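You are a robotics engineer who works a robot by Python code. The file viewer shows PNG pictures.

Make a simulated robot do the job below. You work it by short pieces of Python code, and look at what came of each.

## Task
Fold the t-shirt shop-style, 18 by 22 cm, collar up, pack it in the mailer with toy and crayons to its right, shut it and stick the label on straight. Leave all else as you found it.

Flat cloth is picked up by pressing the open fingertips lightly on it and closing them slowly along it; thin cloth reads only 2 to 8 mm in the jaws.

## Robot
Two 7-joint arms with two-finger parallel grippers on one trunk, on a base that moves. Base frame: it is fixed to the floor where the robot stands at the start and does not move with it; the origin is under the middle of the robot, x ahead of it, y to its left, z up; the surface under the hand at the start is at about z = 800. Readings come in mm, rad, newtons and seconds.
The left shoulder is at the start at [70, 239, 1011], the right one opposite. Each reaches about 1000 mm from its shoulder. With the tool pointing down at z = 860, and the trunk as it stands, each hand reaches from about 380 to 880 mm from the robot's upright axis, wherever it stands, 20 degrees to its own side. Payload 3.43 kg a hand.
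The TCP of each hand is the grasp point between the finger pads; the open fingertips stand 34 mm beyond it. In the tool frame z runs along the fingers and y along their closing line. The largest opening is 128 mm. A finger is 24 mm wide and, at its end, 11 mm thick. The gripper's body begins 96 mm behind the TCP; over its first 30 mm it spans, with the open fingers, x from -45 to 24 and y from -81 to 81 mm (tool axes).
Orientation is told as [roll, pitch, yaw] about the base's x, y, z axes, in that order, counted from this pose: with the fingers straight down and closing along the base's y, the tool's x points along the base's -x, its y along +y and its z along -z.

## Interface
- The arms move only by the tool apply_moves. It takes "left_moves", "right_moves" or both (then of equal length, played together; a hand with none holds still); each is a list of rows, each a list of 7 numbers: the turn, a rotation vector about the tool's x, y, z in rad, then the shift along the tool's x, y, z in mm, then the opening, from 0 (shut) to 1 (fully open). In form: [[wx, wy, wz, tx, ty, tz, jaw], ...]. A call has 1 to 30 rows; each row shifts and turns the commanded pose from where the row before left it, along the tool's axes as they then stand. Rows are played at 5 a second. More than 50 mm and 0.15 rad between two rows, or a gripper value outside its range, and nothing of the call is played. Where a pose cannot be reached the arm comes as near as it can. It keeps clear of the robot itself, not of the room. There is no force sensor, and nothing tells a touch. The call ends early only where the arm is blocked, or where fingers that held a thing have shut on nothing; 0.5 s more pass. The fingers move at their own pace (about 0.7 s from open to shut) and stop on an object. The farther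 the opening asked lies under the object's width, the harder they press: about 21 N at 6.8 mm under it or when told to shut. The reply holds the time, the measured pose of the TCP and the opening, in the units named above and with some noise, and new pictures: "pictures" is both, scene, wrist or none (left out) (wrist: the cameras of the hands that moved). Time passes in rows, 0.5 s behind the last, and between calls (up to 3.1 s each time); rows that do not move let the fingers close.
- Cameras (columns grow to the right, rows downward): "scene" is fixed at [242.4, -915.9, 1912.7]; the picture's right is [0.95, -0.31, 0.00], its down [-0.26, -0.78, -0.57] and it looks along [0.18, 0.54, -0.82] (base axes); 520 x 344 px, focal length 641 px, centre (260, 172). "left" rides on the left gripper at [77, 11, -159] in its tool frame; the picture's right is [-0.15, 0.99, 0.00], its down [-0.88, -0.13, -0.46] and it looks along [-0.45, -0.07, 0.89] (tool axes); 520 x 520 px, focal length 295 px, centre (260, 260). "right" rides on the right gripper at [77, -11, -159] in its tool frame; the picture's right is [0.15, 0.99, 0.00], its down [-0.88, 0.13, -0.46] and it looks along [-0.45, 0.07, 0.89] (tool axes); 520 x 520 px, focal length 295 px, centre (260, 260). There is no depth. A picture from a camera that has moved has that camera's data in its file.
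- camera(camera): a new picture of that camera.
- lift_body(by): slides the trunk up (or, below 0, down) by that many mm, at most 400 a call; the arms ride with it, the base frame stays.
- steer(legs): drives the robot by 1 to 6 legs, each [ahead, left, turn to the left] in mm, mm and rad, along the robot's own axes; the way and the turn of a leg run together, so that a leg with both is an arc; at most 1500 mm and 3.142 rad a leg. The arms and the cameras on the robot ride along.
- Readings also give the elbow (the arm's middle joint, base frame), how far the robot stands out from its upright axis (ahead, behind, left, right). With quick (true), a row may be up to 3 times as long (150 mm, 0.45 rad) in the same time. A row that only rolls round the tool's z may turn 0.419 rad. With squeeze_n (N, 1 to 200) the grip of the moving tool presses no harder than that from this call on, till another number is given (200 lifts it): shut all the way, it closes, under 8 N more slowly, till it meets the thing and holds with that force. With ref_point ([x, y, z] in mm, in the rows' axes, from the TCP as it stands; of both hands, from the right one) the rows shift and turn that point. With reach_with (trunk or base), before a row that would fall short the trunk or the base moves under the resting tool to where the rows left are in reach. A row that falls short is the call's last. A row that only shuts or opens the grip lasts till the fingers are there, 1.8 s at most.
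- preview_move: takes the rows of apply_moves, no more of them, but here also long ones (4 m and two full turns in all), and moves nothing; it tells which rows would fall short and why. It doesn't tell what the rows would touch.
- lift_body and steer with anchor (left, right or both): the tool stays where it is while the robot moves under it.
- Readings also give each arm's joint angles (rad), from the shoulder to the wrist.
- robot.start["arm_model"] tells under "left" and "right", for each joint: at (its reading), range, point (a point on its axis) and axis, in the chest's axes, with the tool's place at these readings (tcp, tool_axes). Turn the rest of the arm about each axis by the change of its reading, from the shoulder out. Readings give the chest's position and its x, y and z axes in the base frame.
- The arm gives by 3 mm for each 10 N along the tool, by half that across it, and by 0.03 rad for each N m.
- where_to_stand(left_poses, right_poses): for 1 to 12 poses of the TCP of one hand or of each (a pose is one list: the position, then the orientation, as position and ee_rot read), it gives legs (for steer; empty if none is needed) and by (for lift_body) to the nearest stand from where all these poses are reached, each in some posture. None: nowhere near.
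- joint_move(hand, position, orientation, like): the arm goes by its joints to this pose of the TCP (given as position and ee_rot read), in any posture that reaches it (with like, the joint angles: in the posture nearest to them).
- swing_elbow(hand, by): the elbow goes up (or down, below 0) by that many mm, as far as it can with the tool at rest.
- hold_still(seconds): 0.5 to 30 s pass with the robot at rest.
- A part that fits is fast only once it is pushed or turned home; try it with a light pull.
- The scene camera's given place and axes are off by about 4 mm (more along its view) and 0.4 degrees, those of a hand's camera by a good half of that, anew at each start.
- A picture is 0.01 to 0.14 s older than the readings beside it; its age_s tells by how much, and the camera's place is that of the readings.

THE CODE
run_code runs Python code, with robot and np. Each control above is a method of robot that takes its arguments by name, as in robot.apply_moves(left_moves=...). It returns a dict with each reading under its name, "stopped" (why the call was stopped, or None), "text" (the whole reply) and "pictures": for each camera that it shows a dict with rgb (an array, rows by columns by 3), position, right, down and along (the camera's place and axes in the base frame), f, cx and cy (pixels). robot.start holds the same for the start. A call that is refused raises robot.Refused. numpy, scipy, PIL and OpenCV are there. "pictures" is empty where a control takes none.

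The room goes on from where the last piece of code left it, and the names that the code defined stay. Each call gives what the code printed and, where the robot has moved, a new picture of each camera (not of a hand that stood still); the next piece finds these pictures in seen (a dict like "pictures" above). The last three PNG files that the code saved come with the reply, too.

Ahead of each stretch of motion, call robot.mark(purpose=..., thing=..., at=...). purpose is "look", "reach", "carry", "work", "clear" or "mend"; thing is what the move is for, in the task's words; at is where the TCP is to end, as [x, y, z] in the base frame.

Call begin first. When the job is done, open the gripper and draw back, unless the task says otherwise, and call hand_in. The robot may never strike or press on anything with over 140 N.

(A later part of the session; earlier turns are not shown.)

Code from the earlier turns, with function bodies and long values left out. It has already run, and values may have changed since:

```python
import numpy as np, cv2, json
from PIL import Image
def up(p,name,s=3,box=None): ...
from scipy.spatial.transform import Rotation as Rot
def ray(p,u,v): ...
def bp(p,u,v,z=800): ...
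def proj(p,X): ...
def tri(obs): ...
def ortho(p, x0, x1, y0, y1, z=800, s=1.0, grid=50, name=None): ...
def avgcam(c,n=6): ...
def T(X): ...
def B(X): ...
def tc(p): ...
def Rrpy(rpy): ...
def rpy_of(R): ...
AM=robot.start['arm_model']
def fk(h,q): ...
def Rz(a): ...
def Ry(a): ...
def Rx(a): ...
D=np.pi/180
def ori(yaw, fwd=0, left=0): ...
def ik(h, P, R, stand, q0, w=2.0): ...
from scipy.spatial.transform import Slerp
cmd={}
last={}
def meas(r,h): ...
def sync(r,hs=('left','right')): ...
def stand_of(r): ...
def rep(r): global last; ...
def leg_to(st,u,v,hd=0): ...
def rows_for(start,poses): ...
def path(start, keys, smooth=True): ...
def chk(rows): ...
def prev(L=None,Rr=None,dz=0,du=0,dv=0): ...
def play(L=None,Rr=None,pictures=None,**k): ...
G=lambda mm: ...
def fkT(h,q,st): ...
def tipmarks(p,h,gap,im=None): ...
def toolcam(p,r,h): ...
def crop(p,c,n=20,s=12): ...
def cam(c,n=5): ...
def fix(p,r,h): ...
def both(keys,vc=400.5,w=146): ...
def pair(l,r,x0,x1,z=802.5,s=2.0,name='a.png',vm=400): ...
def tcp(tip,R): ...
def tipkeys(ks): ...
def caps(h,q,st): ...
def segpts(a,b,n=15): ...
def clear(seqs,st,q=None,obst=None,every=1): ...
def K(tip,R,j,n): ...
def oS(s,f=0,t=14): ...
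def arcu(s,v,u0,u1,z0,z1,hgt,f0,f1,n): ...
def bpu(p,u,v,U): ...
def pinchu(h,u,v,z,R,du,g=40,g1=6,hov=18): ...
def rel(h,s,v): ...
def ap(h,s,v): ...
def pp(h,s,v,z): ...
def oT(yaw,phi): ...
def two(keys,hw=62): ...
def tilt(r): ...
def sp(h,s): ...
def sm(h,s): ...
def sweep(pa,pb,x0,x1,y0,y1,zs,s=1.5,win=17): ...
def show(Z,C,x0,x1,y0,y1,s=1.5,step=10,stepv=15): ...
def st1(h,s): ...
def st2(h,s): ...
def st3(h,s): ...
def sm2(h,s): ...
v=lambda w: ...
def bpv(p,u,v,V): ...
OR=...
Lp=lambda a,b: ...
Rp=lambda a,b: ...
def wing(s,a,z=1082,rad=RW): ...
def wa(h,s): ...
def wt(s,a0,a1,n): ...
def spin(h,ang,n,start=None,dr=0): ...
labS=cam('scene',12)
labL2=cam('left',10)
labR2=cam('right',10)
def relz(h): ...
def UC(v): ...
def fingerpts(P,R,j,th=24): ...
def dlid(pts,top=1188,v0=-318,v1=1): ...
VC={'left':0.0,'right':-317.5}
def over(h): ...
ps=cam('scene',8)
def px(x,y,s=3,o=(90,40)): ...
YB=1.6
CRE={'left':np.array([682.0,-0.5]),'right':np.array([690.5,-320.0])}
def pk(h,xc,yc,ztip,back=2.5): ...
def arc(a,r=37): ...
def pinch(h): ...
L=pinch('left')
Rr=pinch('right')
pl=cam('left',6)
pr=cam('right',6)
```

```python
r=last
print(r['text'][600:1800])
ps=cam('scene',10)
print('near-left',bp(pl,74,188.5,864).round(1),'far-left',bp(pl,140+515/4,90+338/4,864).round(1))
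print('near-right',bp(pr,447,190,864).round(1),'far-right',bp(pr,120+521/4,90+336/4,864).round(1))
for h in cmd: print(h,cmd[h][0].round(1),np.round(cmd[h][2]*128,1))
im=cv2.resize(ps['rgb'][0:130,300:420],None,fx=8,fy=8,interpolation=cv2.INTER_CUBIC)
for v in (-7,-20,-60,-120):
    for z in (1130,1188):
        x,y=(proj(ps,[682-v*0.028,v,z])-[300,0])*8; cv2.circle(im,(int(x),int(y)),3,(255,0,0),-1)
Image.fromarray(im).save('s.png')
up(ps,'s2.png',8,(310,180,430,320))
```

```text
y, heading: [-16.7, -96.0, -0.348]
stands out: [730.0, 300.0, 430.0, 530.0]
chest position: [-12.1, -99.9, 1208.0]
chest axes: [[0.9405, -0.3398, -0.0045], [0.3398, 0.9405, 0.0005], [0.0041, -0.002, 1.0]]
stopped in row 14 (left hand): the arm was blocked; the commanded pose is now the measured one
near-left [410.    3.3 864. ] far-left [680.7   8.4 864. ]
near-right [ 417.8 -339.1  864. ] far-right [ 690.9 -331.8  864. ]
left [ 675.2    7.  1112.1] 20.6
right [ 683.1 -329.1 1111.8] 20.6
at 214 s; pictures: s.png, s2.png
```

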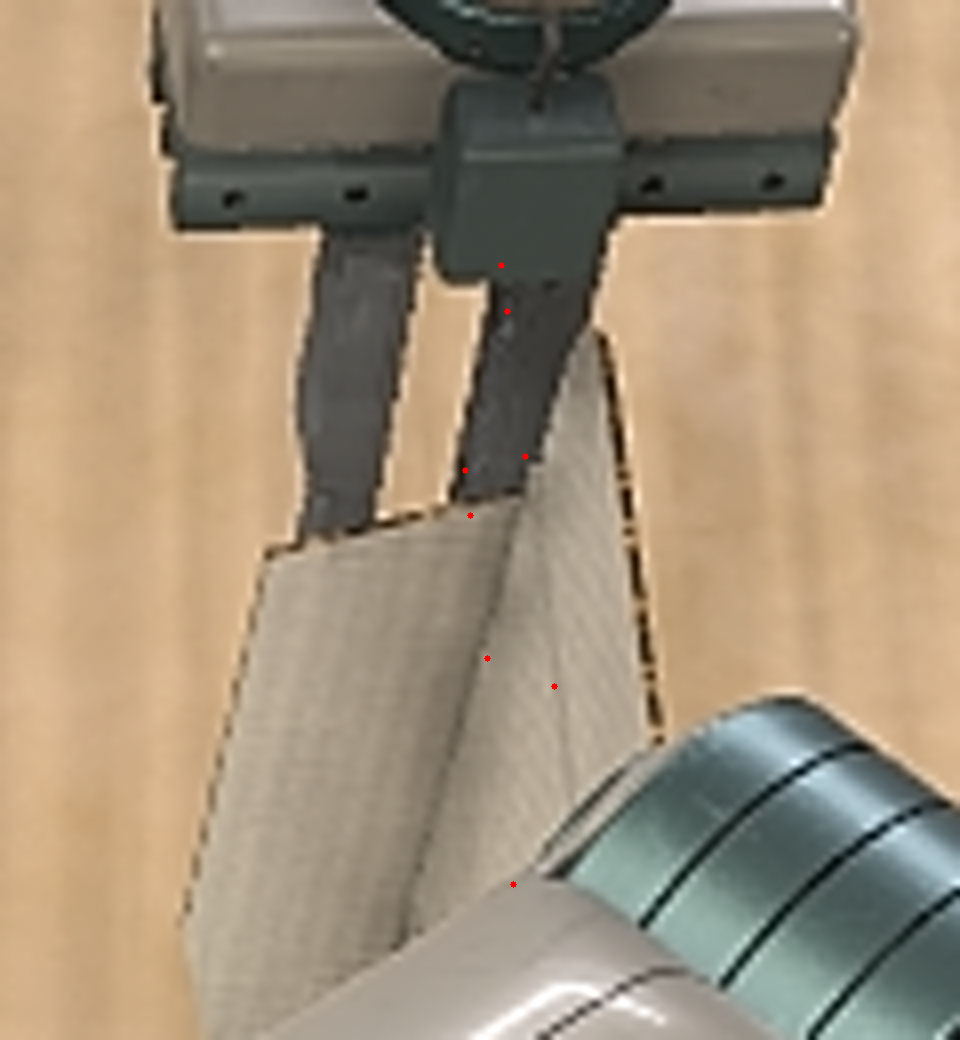

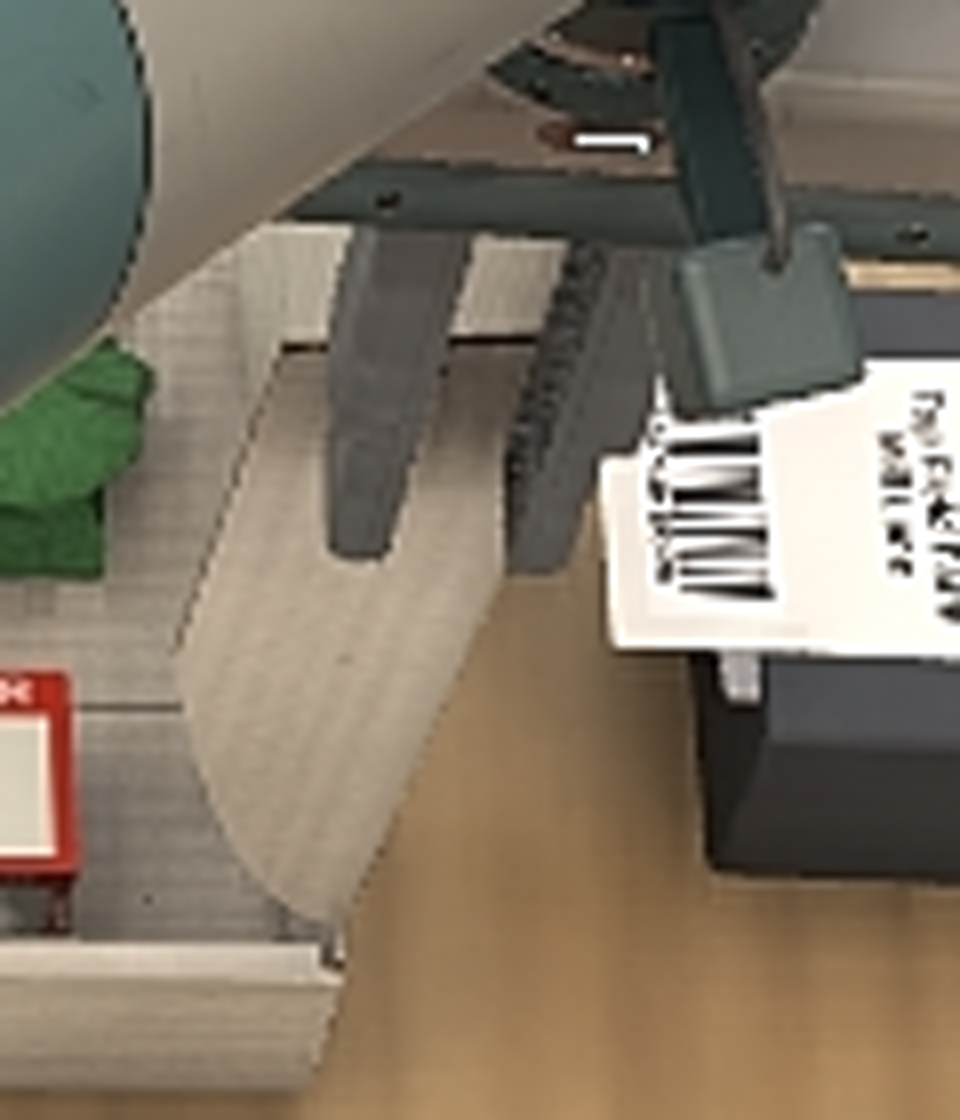

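```python
for a,z in (((520,493),1127),((268,550),1104)):
    print(bp(ps,300+a[0]/8,a[1]/8,z).round(1))
print(bp(ps,310+283/8,180+348/8,1104).round(1))
CRE={'left':np.array([683.0,-1.5]),'right':np.array([691.0,-319.5])}
def mend(h):
    return path(cmd[h],[(*pk(h,18,-4,1078,3),2),(*pk(h,22,-3,1078,32),2),(None,None,None,1),(*pk(h,22,14,1078,30),3)])
L=mend('left');Rr=mend('right');prev(L,Rr)
print(L[1][0],Rr[1][0],L[-1][0],Rr[-1][0])
robot.mark(purpose='mend',thing='side wings of the mailer lid',at=B(L[-1][0]).tolist())
r=play(L,Rr)
pl=cam('left',4); pr=cam('right',4)
up(pl,'l.png',4,(140,90,400,350)); up(pr,'r.png',4,(120,90,380,350))
```

```text
[ 693.9  -10.2 1127. ]
[ 643.2   -6.2 1104. ]
[ 649.7 -311.6 1104. ]
{'left_moves': (8, (np.float64(8.8), np.float64(0.039))), 'right_moves': (8, (np.float64(8.8), np.float64(0.041)))} every row is in reach
[ 675.056   14.284 1112.   ] [ 683.95  -335.703 1112.   ] [ 687.054   -3.388 1112.   ] [ 694.943 -317.389 1112.   ]
t 216.0 stopped: None stand [  22.842  -97.979    0.001 1208.1  ]
  left [ 686.1   -2.9 1111.6] err [-0.9  0.5 -0.4] rot err [ 0.011  0.    -0.025] gap 51.5 elbow [ 454.  241. 1408.] q [ 2.11  0.3  -2.1   1.41 -1.    1.35  2.49]
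  right [ 694.  -317.6 1111.7] err [-1.  -0.2 -0.3] rot err [-0.009 -0.     0.021] gap 51.5 elbow [ 427. -526. 1392.] q [ 2.11  0.52 -2.11  1.46 -1.09  1.4   2.29]
at 216 s; pictures: scene, right, left, l.png, r.png
```

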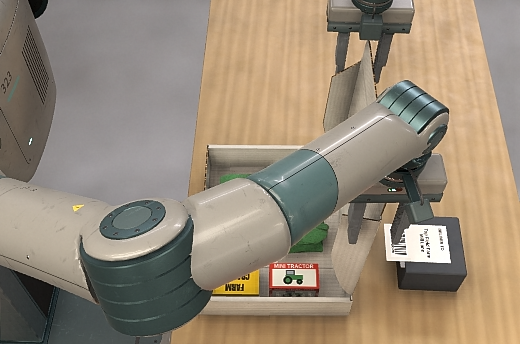

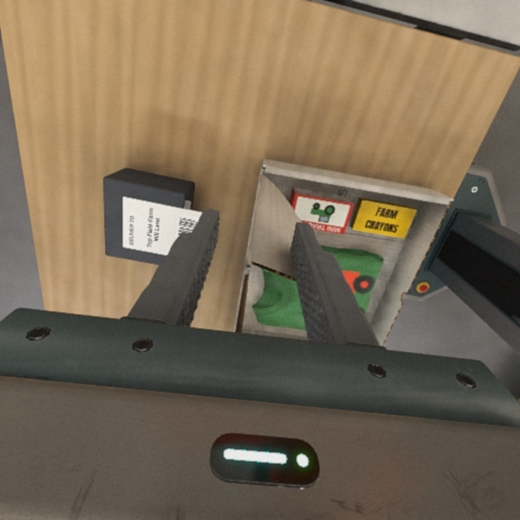

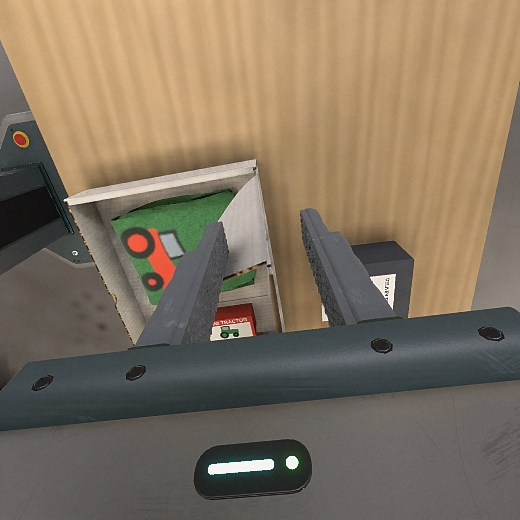

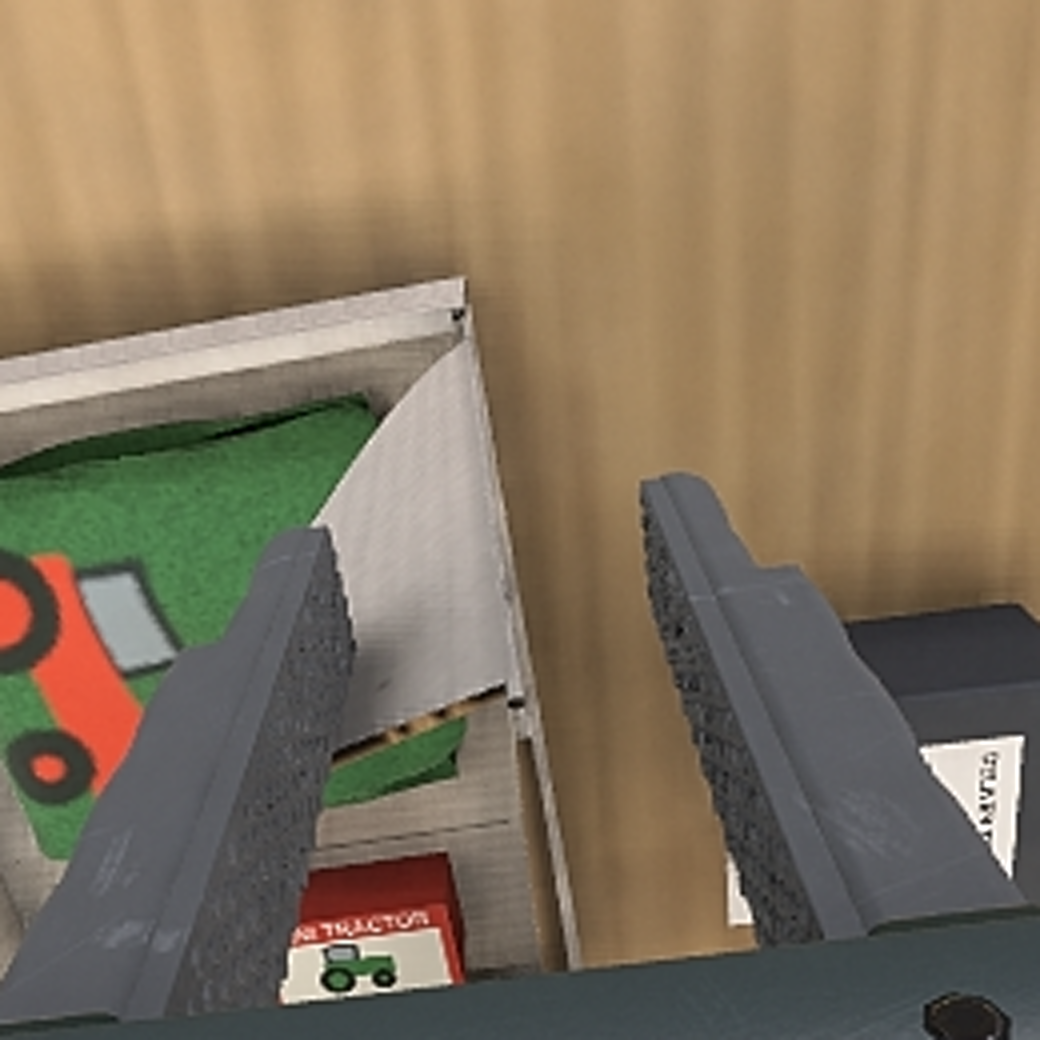

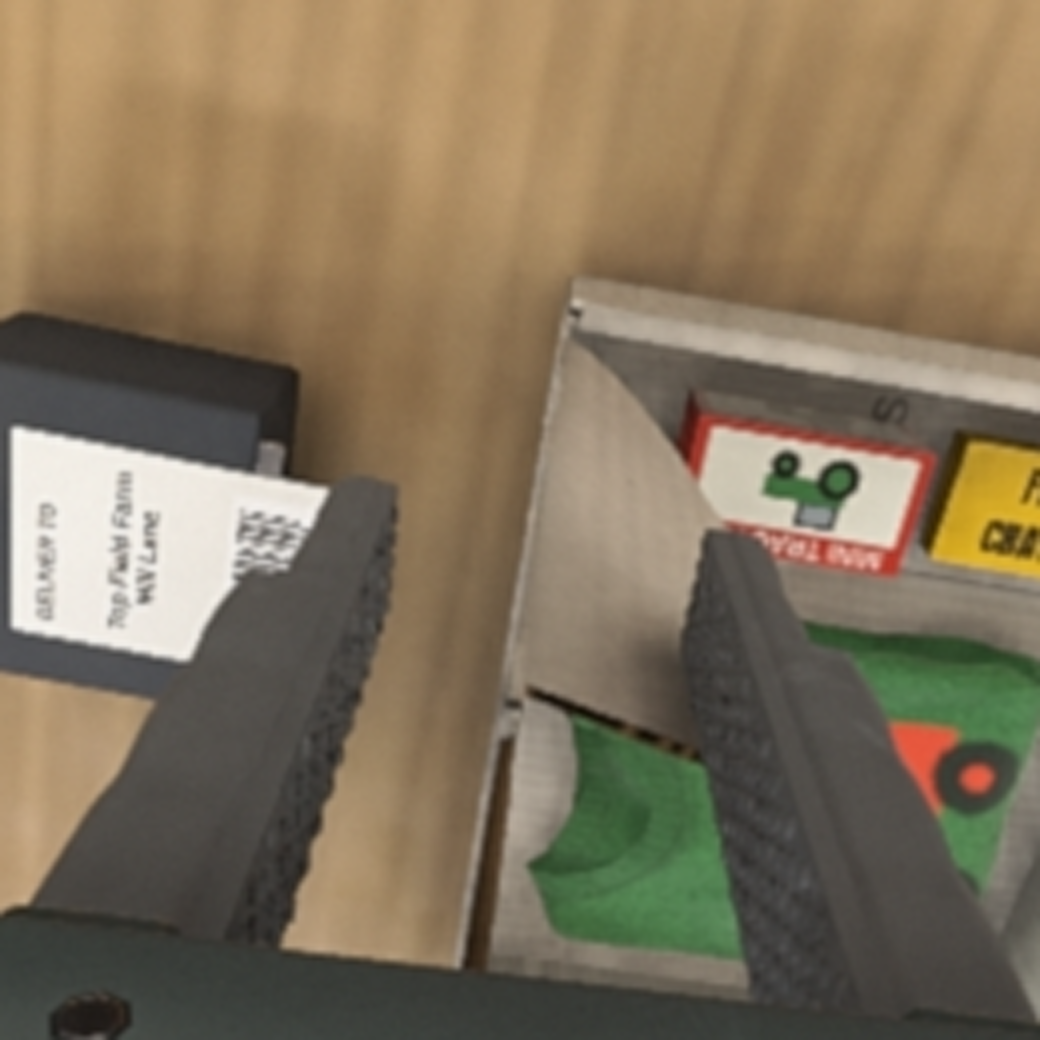

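```python
print(bp(pl,140+514/4,90+695/4,1128).round(1),bp(pr,120+515/4,90+698/4,1128).round(1))
print(bp(pl,140+335/4,90+757/4,1112).round(1),bp(pr,120+700/4,90+755/4,1112).round(1))
for h in cmd:
    P,R=meas(last,h)[:2]; cmd[h]=(P+[0.3,0,0.5],R,cmd[h][2])
def fin(h):
    return path(cmd[h],[(*pk(h,23,24,1078,14),2),(*pk(h,19.5,29,1078,4),2),(*pk(h,16.5,31,1078,1.5),2),(None,None,None,1)])
L=fin('left');Rr=fin('right');prev(L,Rr)
robot.mark(purpose='work',thing='side wings of the mailer lid',at=B(L[-1][0]).tolist())
r=play(L,Rr)
pl=cam('left',4); pr=cam('right',4)
up(pl,'l.png',4,(140,90,400,350)); up(pr,'r.png',4,(120,90,380,350))
```

```text
[ 687.5   -1.9 1128. ] [ 697.6 -319.  1128. ]
[ 657.6  -17.  1112. ] [ 666.6 -306.4 1112. ]
{'left_moves': (7, (np.float64(7.7), np.float64(0.013))), 'right_moves': (7, (np.float64(7.5), np.float64(0.011)))} every row is in reach
t 218.6 stopped: stopped in row 7 (right hand): the held thing left the tool; the commanded pose is now the measured one stand [  22.782  -98.107    0.001 1208.1  ]
  left [ 675.6  -22.4 1111.4] err [-0.4 -1.7 -0.6] rot err [-0.009 -0.     0.   ] gap 17.6 elbow [ 455.  234. 1411.] q [ 2.11  0.28 -2.09  1.44 -1.    1.33  2.55]
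  right [ 682.1 -299.4 1110.9] err [-0.9  1.4 -1.1] rot err [ 0.002 -0.003  0.004] gap 18.2 elbow [ 426. -523. 1396.] q [ 2.12  0.52 -2.1   1.51 -1.08  1.38  2.36]
t: 218.6
left_position: [627.6, -251.2, 1111.4]
left_ee_rot: [0.0, -0.009, -1.89]
left_finger_gap: 17.6
left_joint angles: [2.114, 0.283, -2.086, 1.442, -0.995, 1.328, 2.552]
left_elbow: [507.0, 65.0, 1411.0]
right_position: [539.3, -513.8, 1110.9]
right_ee_rot: [-0.003, -0.002, 1.255]
right_finger_gap: 18.2
right_joint angles: [2.119, 0.515, -2.101, 1.506, -1.08, 1.382, 2.358]
right_elbow: [222.0, -637.0, 1396.0]
left joints allow a turn about the tool's z of: [5.585, -0.698]
right joints allow a turn about the tool's z of: [0.873, -5.411]
trunk travel left (down, up): [-689.0, 251.0]
robot x
at 219 s; pictures: scene, right, left, l.png, r.png
```

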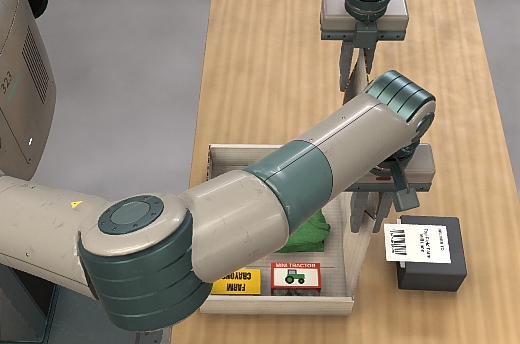

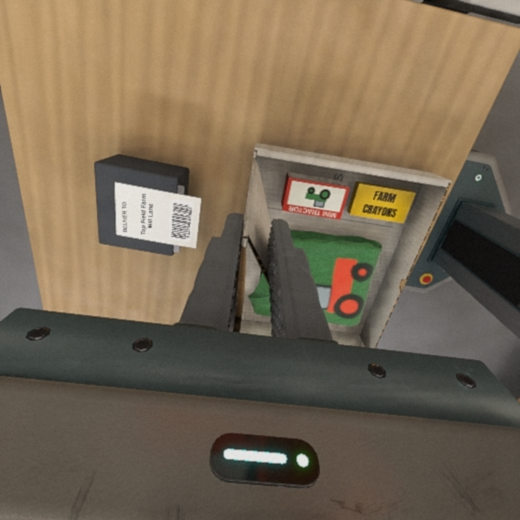

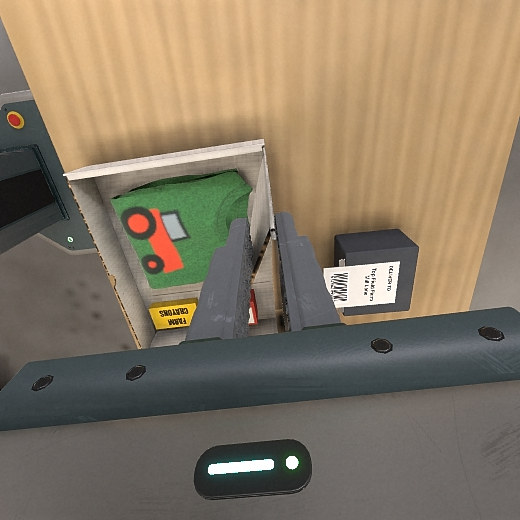

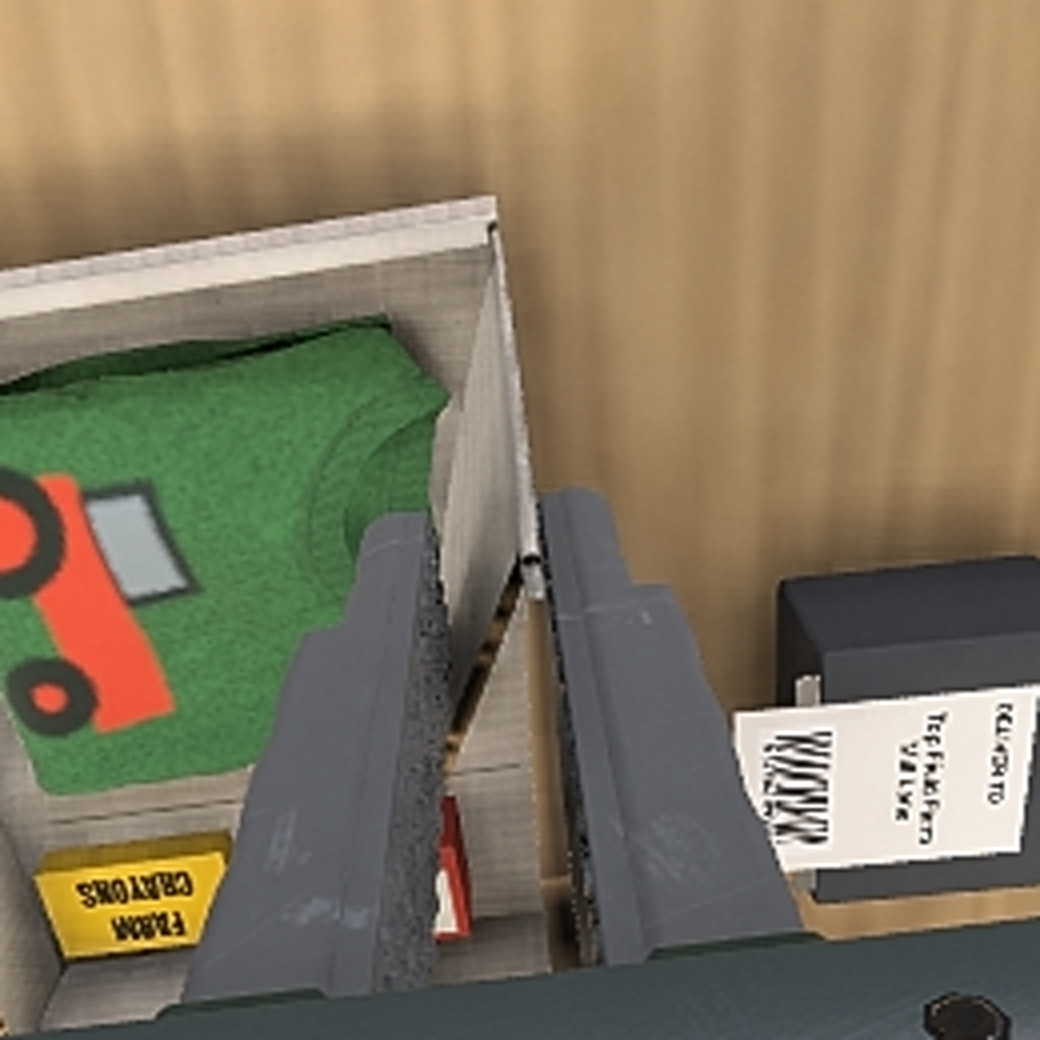

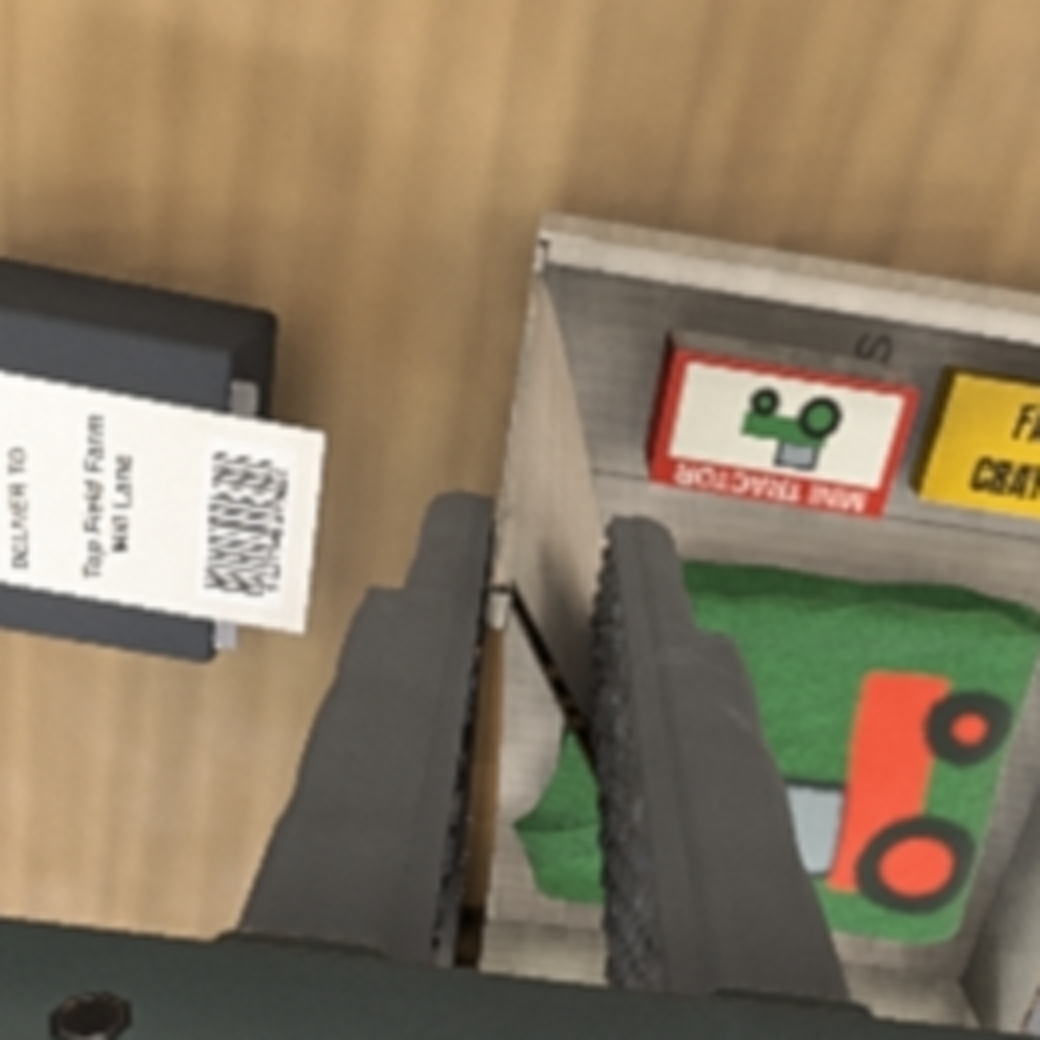

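```python
for p,o,a,b in ((pl,(140,90),(528,562),(452,750)),(pr,(120,90),(508,590),(592,750))):
    A=bp(p,o[0]+a[0]/4,o[1]+a[1]/4,1127)
    for z in (1108,1112):
        Bq=bp(p,o[0]+b[0]/4,o[1]+b[1]/4,z);d=Bq-A
        print(A.round(1),Bq.round(1),np.hypot(*d[:2]).round(1),(180-np.degrees(np.arctan2(-d[0],abs(d[1])))).round(1))
print({h:(cmd[h][0].round(1),cmd[h][2]*128) for h in cmd})
def opn(h): return path(cmd[h],[(*pk(h,60,24,1082,6),4)])
L=opn('left');Rr=opn('right');prev(L,Rr)
```

```text
[ 680.9   -2.2 1127. ] [ 665.6  -40.6 1108. ] 41.4 158.2
[ 680.9   -2.2 1127. ] [ 665.9  -38.2 1112. ] 39.0 157.5
[ 689.  -316.5 1127. ] [ 671.  -283.8 1108. ] 37.3 151.3
[ 689.  -316.5 1127. ] [ 671.6 -286.1 1112. ] 35.1 150.3
{'left': (array([ 675.6,  -22.4, 1111.4]), np.float64(18.0)), 'right': (array([ 682.1, -299.4, 1110.9]), np.float64(18.0))}
{'left_moves': (4, (np.float64(5.4), np.float64(0.002))), 'right_moves': (4, (np.float64(5.3), np.float64(0.001)))} every row is in reach
at 219 s; pictures: scene
```

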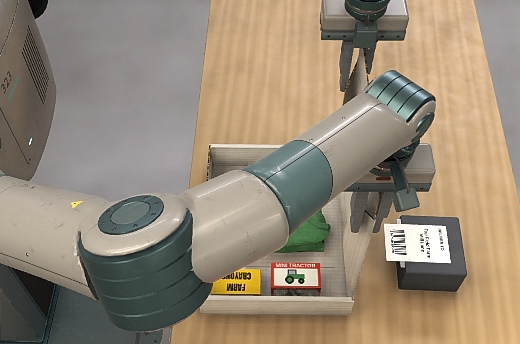

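```python
def opn(h): return path(cmd[h],[(*pk(h,62,26,1082,4),4)])
L=opn('left');Rr=opn('right')
robot.mark(purpose='clear',thing='side wings of the mailer lid',at=B(L[-1][0]).tolist())
r=play(L,Rr)
pl=cam('left',6); pr=cam('right',6); ps=cam('scene',8)
up(pl,'l.png',4,(140,90,400,350)); up(pr,'r.png',4,(120,90,380,350))
```

```text
t 220.0 stopped: None stand [  22.534  -98.303    0.001 1208.1  ]
  left [ 654.1  -16.8 1116.7] err [-0.3 -0.5  0.7] rot err [ 0.004  0.002 -0.004] gap 65.9 elbow [ 445.  245. 1422.] q [ 2.15  0.31 -2.09  1.52 -1.    1.32  2.59]
  right [ 661.3 -306.8 1115.8] err [-0.3 -0.4 -0.2] rot err [ 0.002 -0.002 -0.001] gap 65.6 elbow [ 414. -538. 1402.] q [ 2.15  0.56 -2.1   1.58 -1.08  1.38  2.4 ]
at 220 s; pictures: scene, right, left, l.png, r.png
```

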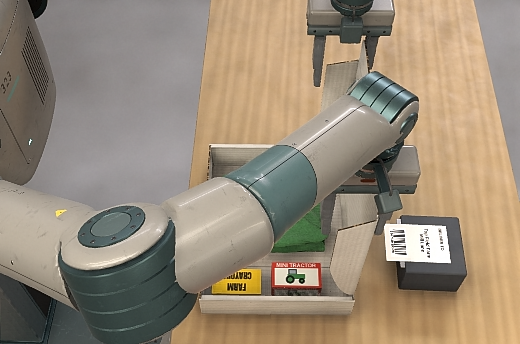

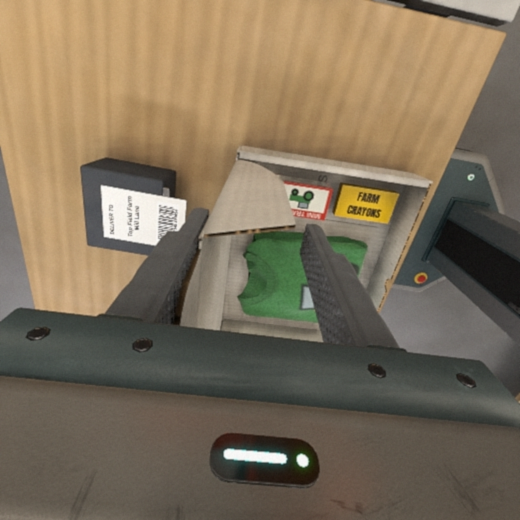

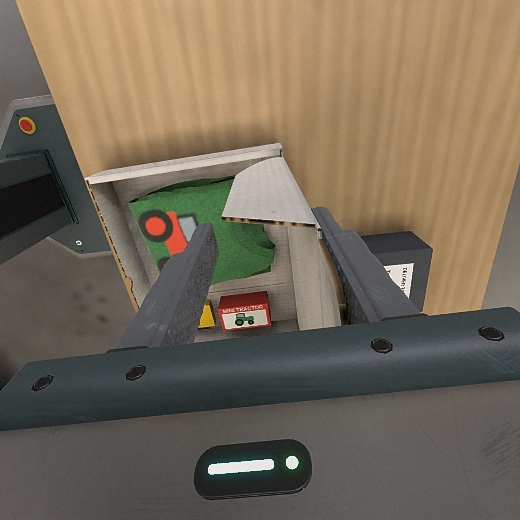

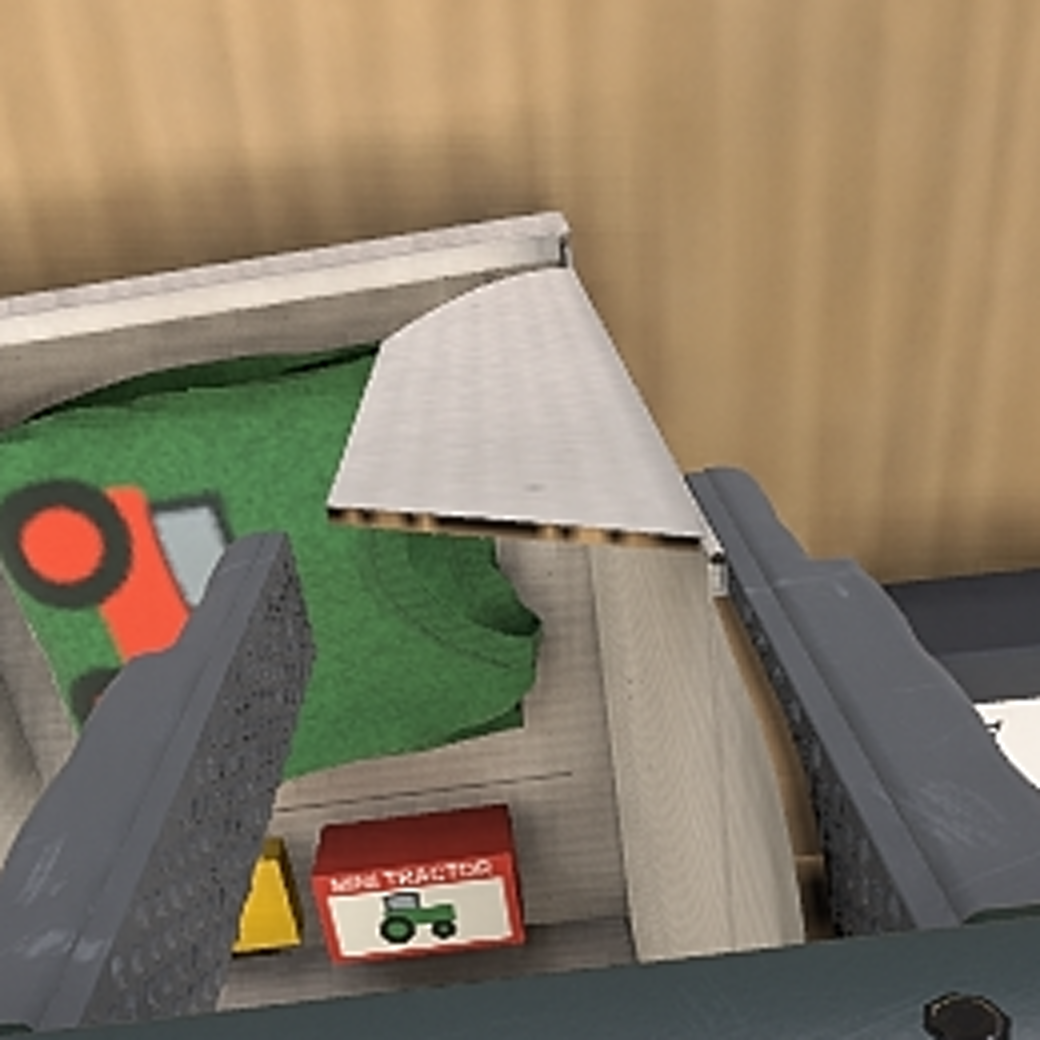

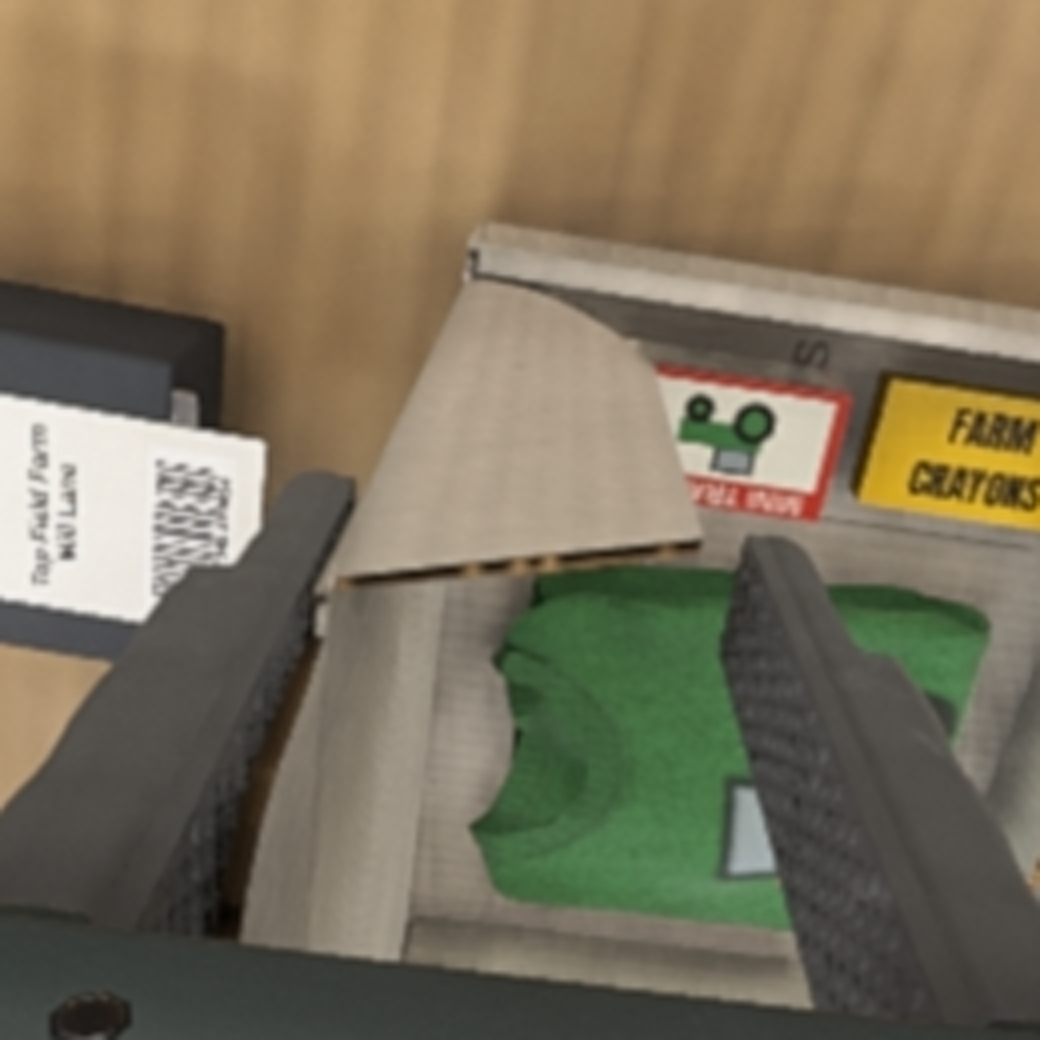

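```python
for p,o,a,b in ((pl,(140,90),(705,543),(328,514)),(pr,(120,90),(335,582),(703,543))):
    A=bp(p,o[0]+a[0]/4,o[1]+a[1]/4,1126)
    for z in (1102,1106):
        Bq=bp(p,o[0]+b[0]/4,o[1]+b[1]/4,z);d=Bq-A
        print(A.round(1),Bq.round(1),np.hypot(*d[:2]).round(1),(np.degrees(np.arctan2(-d[0],d[1]*(1 if p is pl else -1)))).round(1))
print('near-left',bp(pl,85.5,179,864).round(1),'far-left',bp(pl,140+570/4,90+232/4,864).round(1))
print('near-right',bp(pr,433,183,864).round(1),'far-right',bp(pr,120+468/4,90+243/4,864).round(1))
ortho(pl,380,720,-360,40,z=864,s=2.5,name='l.png');ortho(pr,380,720,-360,40,z=864,s=2.5,name='r.png')
print([j['range'] for j in robot.start['arm_model']['left']['joints']] if 'joints' in robot.start['arm_model']['left'] else robot.start['arm_model']['left'].keys())
```

```text
[ 683.7    0.5 1126. ] [ 629.6    3.  1102. ] 54.1 87.4
[ 683.7    0.5 1126. ] [ 630.3    4.3 1106. ] 53.5 86.0
[ 691.2 -318.5 1126. ] [ 638.7 -324.3 1102. ] 52.8 83.7
[ 691.2 -318.5 1126. ] [ 639.5 -325.6 1106. ] 52.2 82.1
near-left [411.4   4.6 864. ] far-left [684.1  11.6 864. ]
near-right [ 421.7 -335.3  864. ] far-right [ 693.4 -330.5  864. ]
dict_keys(['at', 'range', 'point', 'axis', 'slides', 'tcp', 'tool_axes'])
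at 220 s; pictures: l.png, r.png
```

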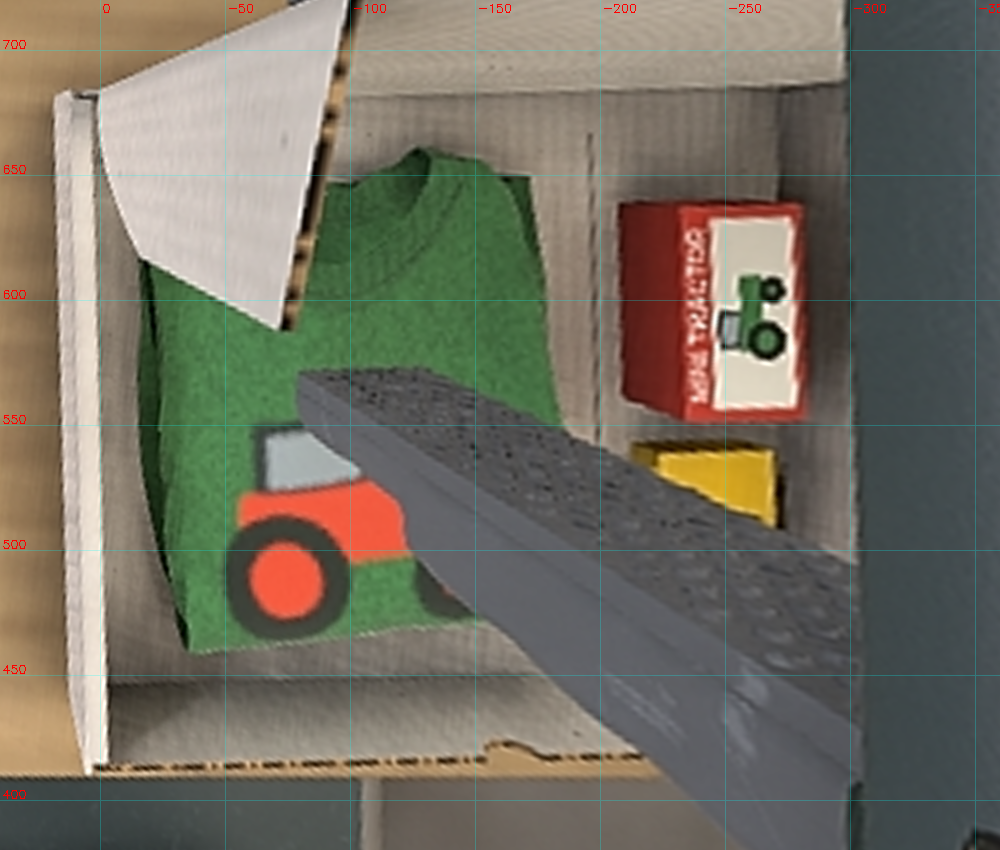

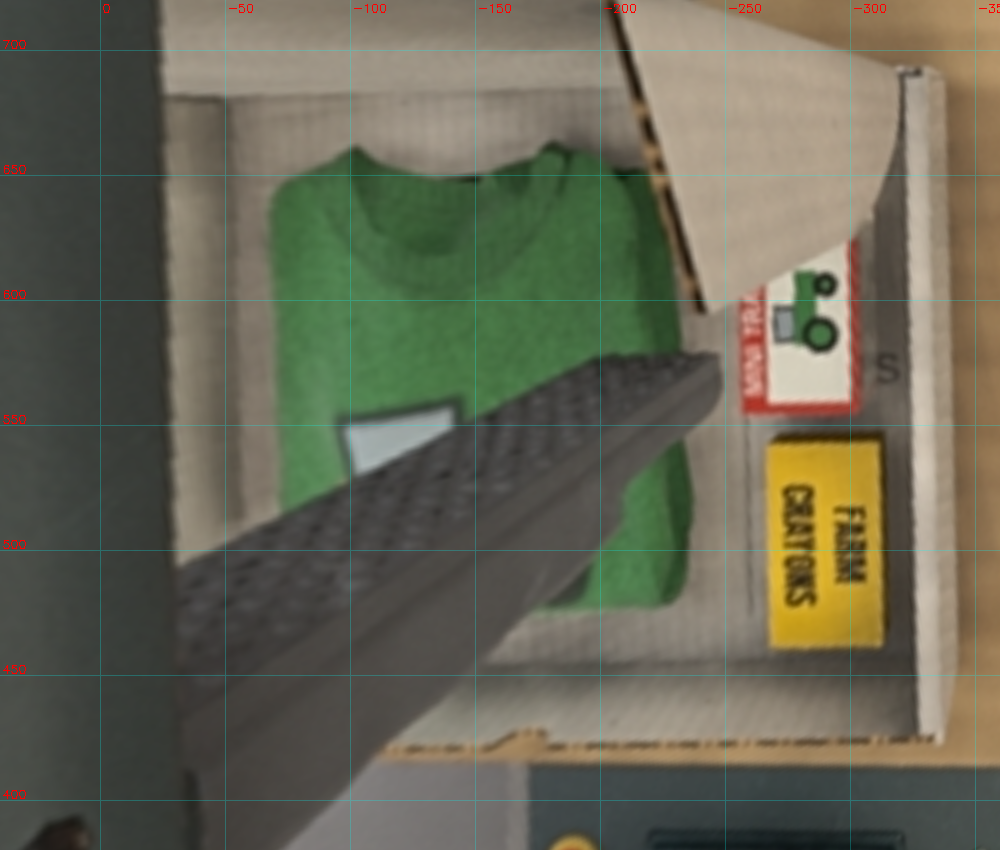

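```python
YB=1.5
ex=Rz(YB*D)@np.array([-1.,0,0]); ev=Rz(YB*D)@np.array([0,1.,0]); ez=np.array([0,0,1.])
C0=np.array([687.6,-159.0,1130.0])   # middle of the flap crease
RS=ori(-270+YB)
def sw(padx,z,back,v=-14):   # front pad x ahead of lid, tip z over crease, back pad behind lid
    return (C0+ev*v+ex*(padx-back)/2+ez*(z+34),RS,G(padx+back))
def swa(phi,r,back=None,op=60):
    x=r*np.sin(phi*D)-1.5*np.cos(phi*D); z=r*np.cos(phi*D)+1.5*np.sin(phi*D)
    if phi<=90: x-=11
    return sw(x,z,op-x if back is None else back)
P0=cmd['right'][0]
Rr=path(cmd['right'],[(P0+[-3,2,60],None,None,2),(P0+[2,18,118],None,None,3),(sw(-10,76,70,-40)[0],RS,G(60),4),(sw(-24,70,84)[0],RS,G(60),2),(*sw(-24,46,84),3)])
RBk=Rz(-32*D)@ori(270,62)
P0=cmd['left'][0]
Rm=Slerp([0,1],Rot.from_matrix([cmd['left'][1],RBk]))
tipB=C0+ev*16+ex*12+ez*(-45)
L=path(cmd['left'],[(P0+[-2,50,2],Rm(.1).as_matrix(),G(60),2),K((600,42,1092),Rm(.45).as_matrix(),G(20),4),K((590,-50,1092),Rm(.8).as_matrix(),0,4),K((640,-120,1088),RBk,0,2),K(tipB,RBk,0,2)])
prev(L,Rr)
q=clear({'left':L,'right':Rr},stand_of(last),obst=OR,every=2);print(q)
WL=np.array([[683.7-w,0.5+w*0.06,z] for w in np.linspace(0,53,8) for z in np.linspace(950,1126-w*0.42,20)])
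print([round(np.linalg.norm(fingerpts(*k)[:,None]-WL[None],axis=2).min()) for k in L])
def UC(v): return 687.6+(-159-v)*np.tan(YB*D)
print([round(dlid(fingerpts(*k)),1) for k in L],[round(dlid(fingerpts(*k)),1) for k in Rr])
print(AM['left']['range'])
```

```text
{'left_moves': (14, (np.float64(42.4), np.float64(0.122))), 'right_moves': (14, (np.float64(34.5), np.float64(0.0)))} every row is in reach
0 arms 217.0 ('motor', 'motor') obst 266.0 ('right', 'upper') ik [0. 0.] elb [ 437.  279. 1421.] [ 411. -534. 1414.]
2 arms 252.0 ('motor', 'motor') obst 287.0 ('right', 'upper') ik [0. 0.] elb [ 410.  326. 1428.] [ 404. -523. 1435.]
4 arms 275.0 ('body', 'motor') obst 302.0 ('right', 'upper') ik [0. 0.] elb [ 374.  372. 1435.] [ 404. -505. 1448.]
6 arms 260.0 ('body', 'motor') obst 311.0 ('right', 'upper') ik [0.1 0. ] elb [ 360.  398. 1424.] [ 429. -456. 1444.]
8 arms 215.0 ('body', 'body') obst 327.0 ('right', 'upper') ik [0.2 0. ] elb [ 427.  402. 1264.] [ 454. -390. 1430.]
10 arms 165.0 ('fing', 'fing') obst 336.0 ('right', 'upper') ik [0. 0.] elb [ 461.  358. 1209.] [ 464. -357. 1419.]
12 arms 110.0 ('fing', 'fing') obst 331.0 ('right', 'upper') ik [0. 0.] elb [ 477.  327. 1186.] [ 466. -362. 1415.]
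13 arms 91.0 ('fing', 'fing') obst 327.0 ('right', 'upper') ik [0. 0.] elb [ 480.  320. 1186.] [ 467. -366. 1412.]
{'left': array([ 1.504,  0.5  , -1.486,  2.191, -2.598,  1.225,  2.852]), 'right': array([ 2.094,  0.14 , -2.016,  0.938, -0.945,  1.614,  2.238])}
[4, 18, 23, 24, 24, 28, 27, 27, 31, 54, 78, 88, 92, 90]
[np.float64(2.2), np.float64(19.0), np.float64(22.4), np.float64(33.4), np.float64(54.6), np.float64(70.7), np.float64(75.8), np.float64(75.3), np.float64(78.6), np.float64(81.3), np.float64(62.6), np.float64(34.1), np.float64(15.5), np.float64(0.0)] [np.float64(0.0), np.float64(0.0), np.float64(0.0), np.float64(1.7), np.float64(12.7), np.float64(20.1), np.float64(31.5), np.float64(18.2), np.float64(18.0), np.float64(17.5), np.float64(16.6), np.float64(13.1), np.float64(11.5), np.float64(11.5)]
[[-1.15192, 2.96706], [-0.40143, 2.56563], [-2.56563, 2.56563], [0.03491, 2.51327], [-2.86234, 2.86234], [-2.00713, 2.00713], [-3.00197, 3.00197]]
at 220 s; pictures: scene
```

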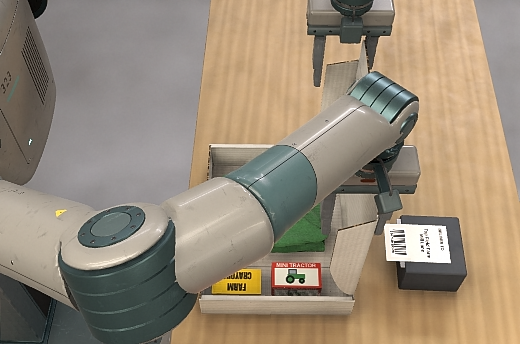

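```python
up(labL2,'l.png',7,(380,40,520,210)); up(labR2,'r.png',7,(30,0,200,170)); up(labS,'s.png',10,(375,205,475,300))
```

```text
at 220 s; pictures: l.png, r.png, s.png
```

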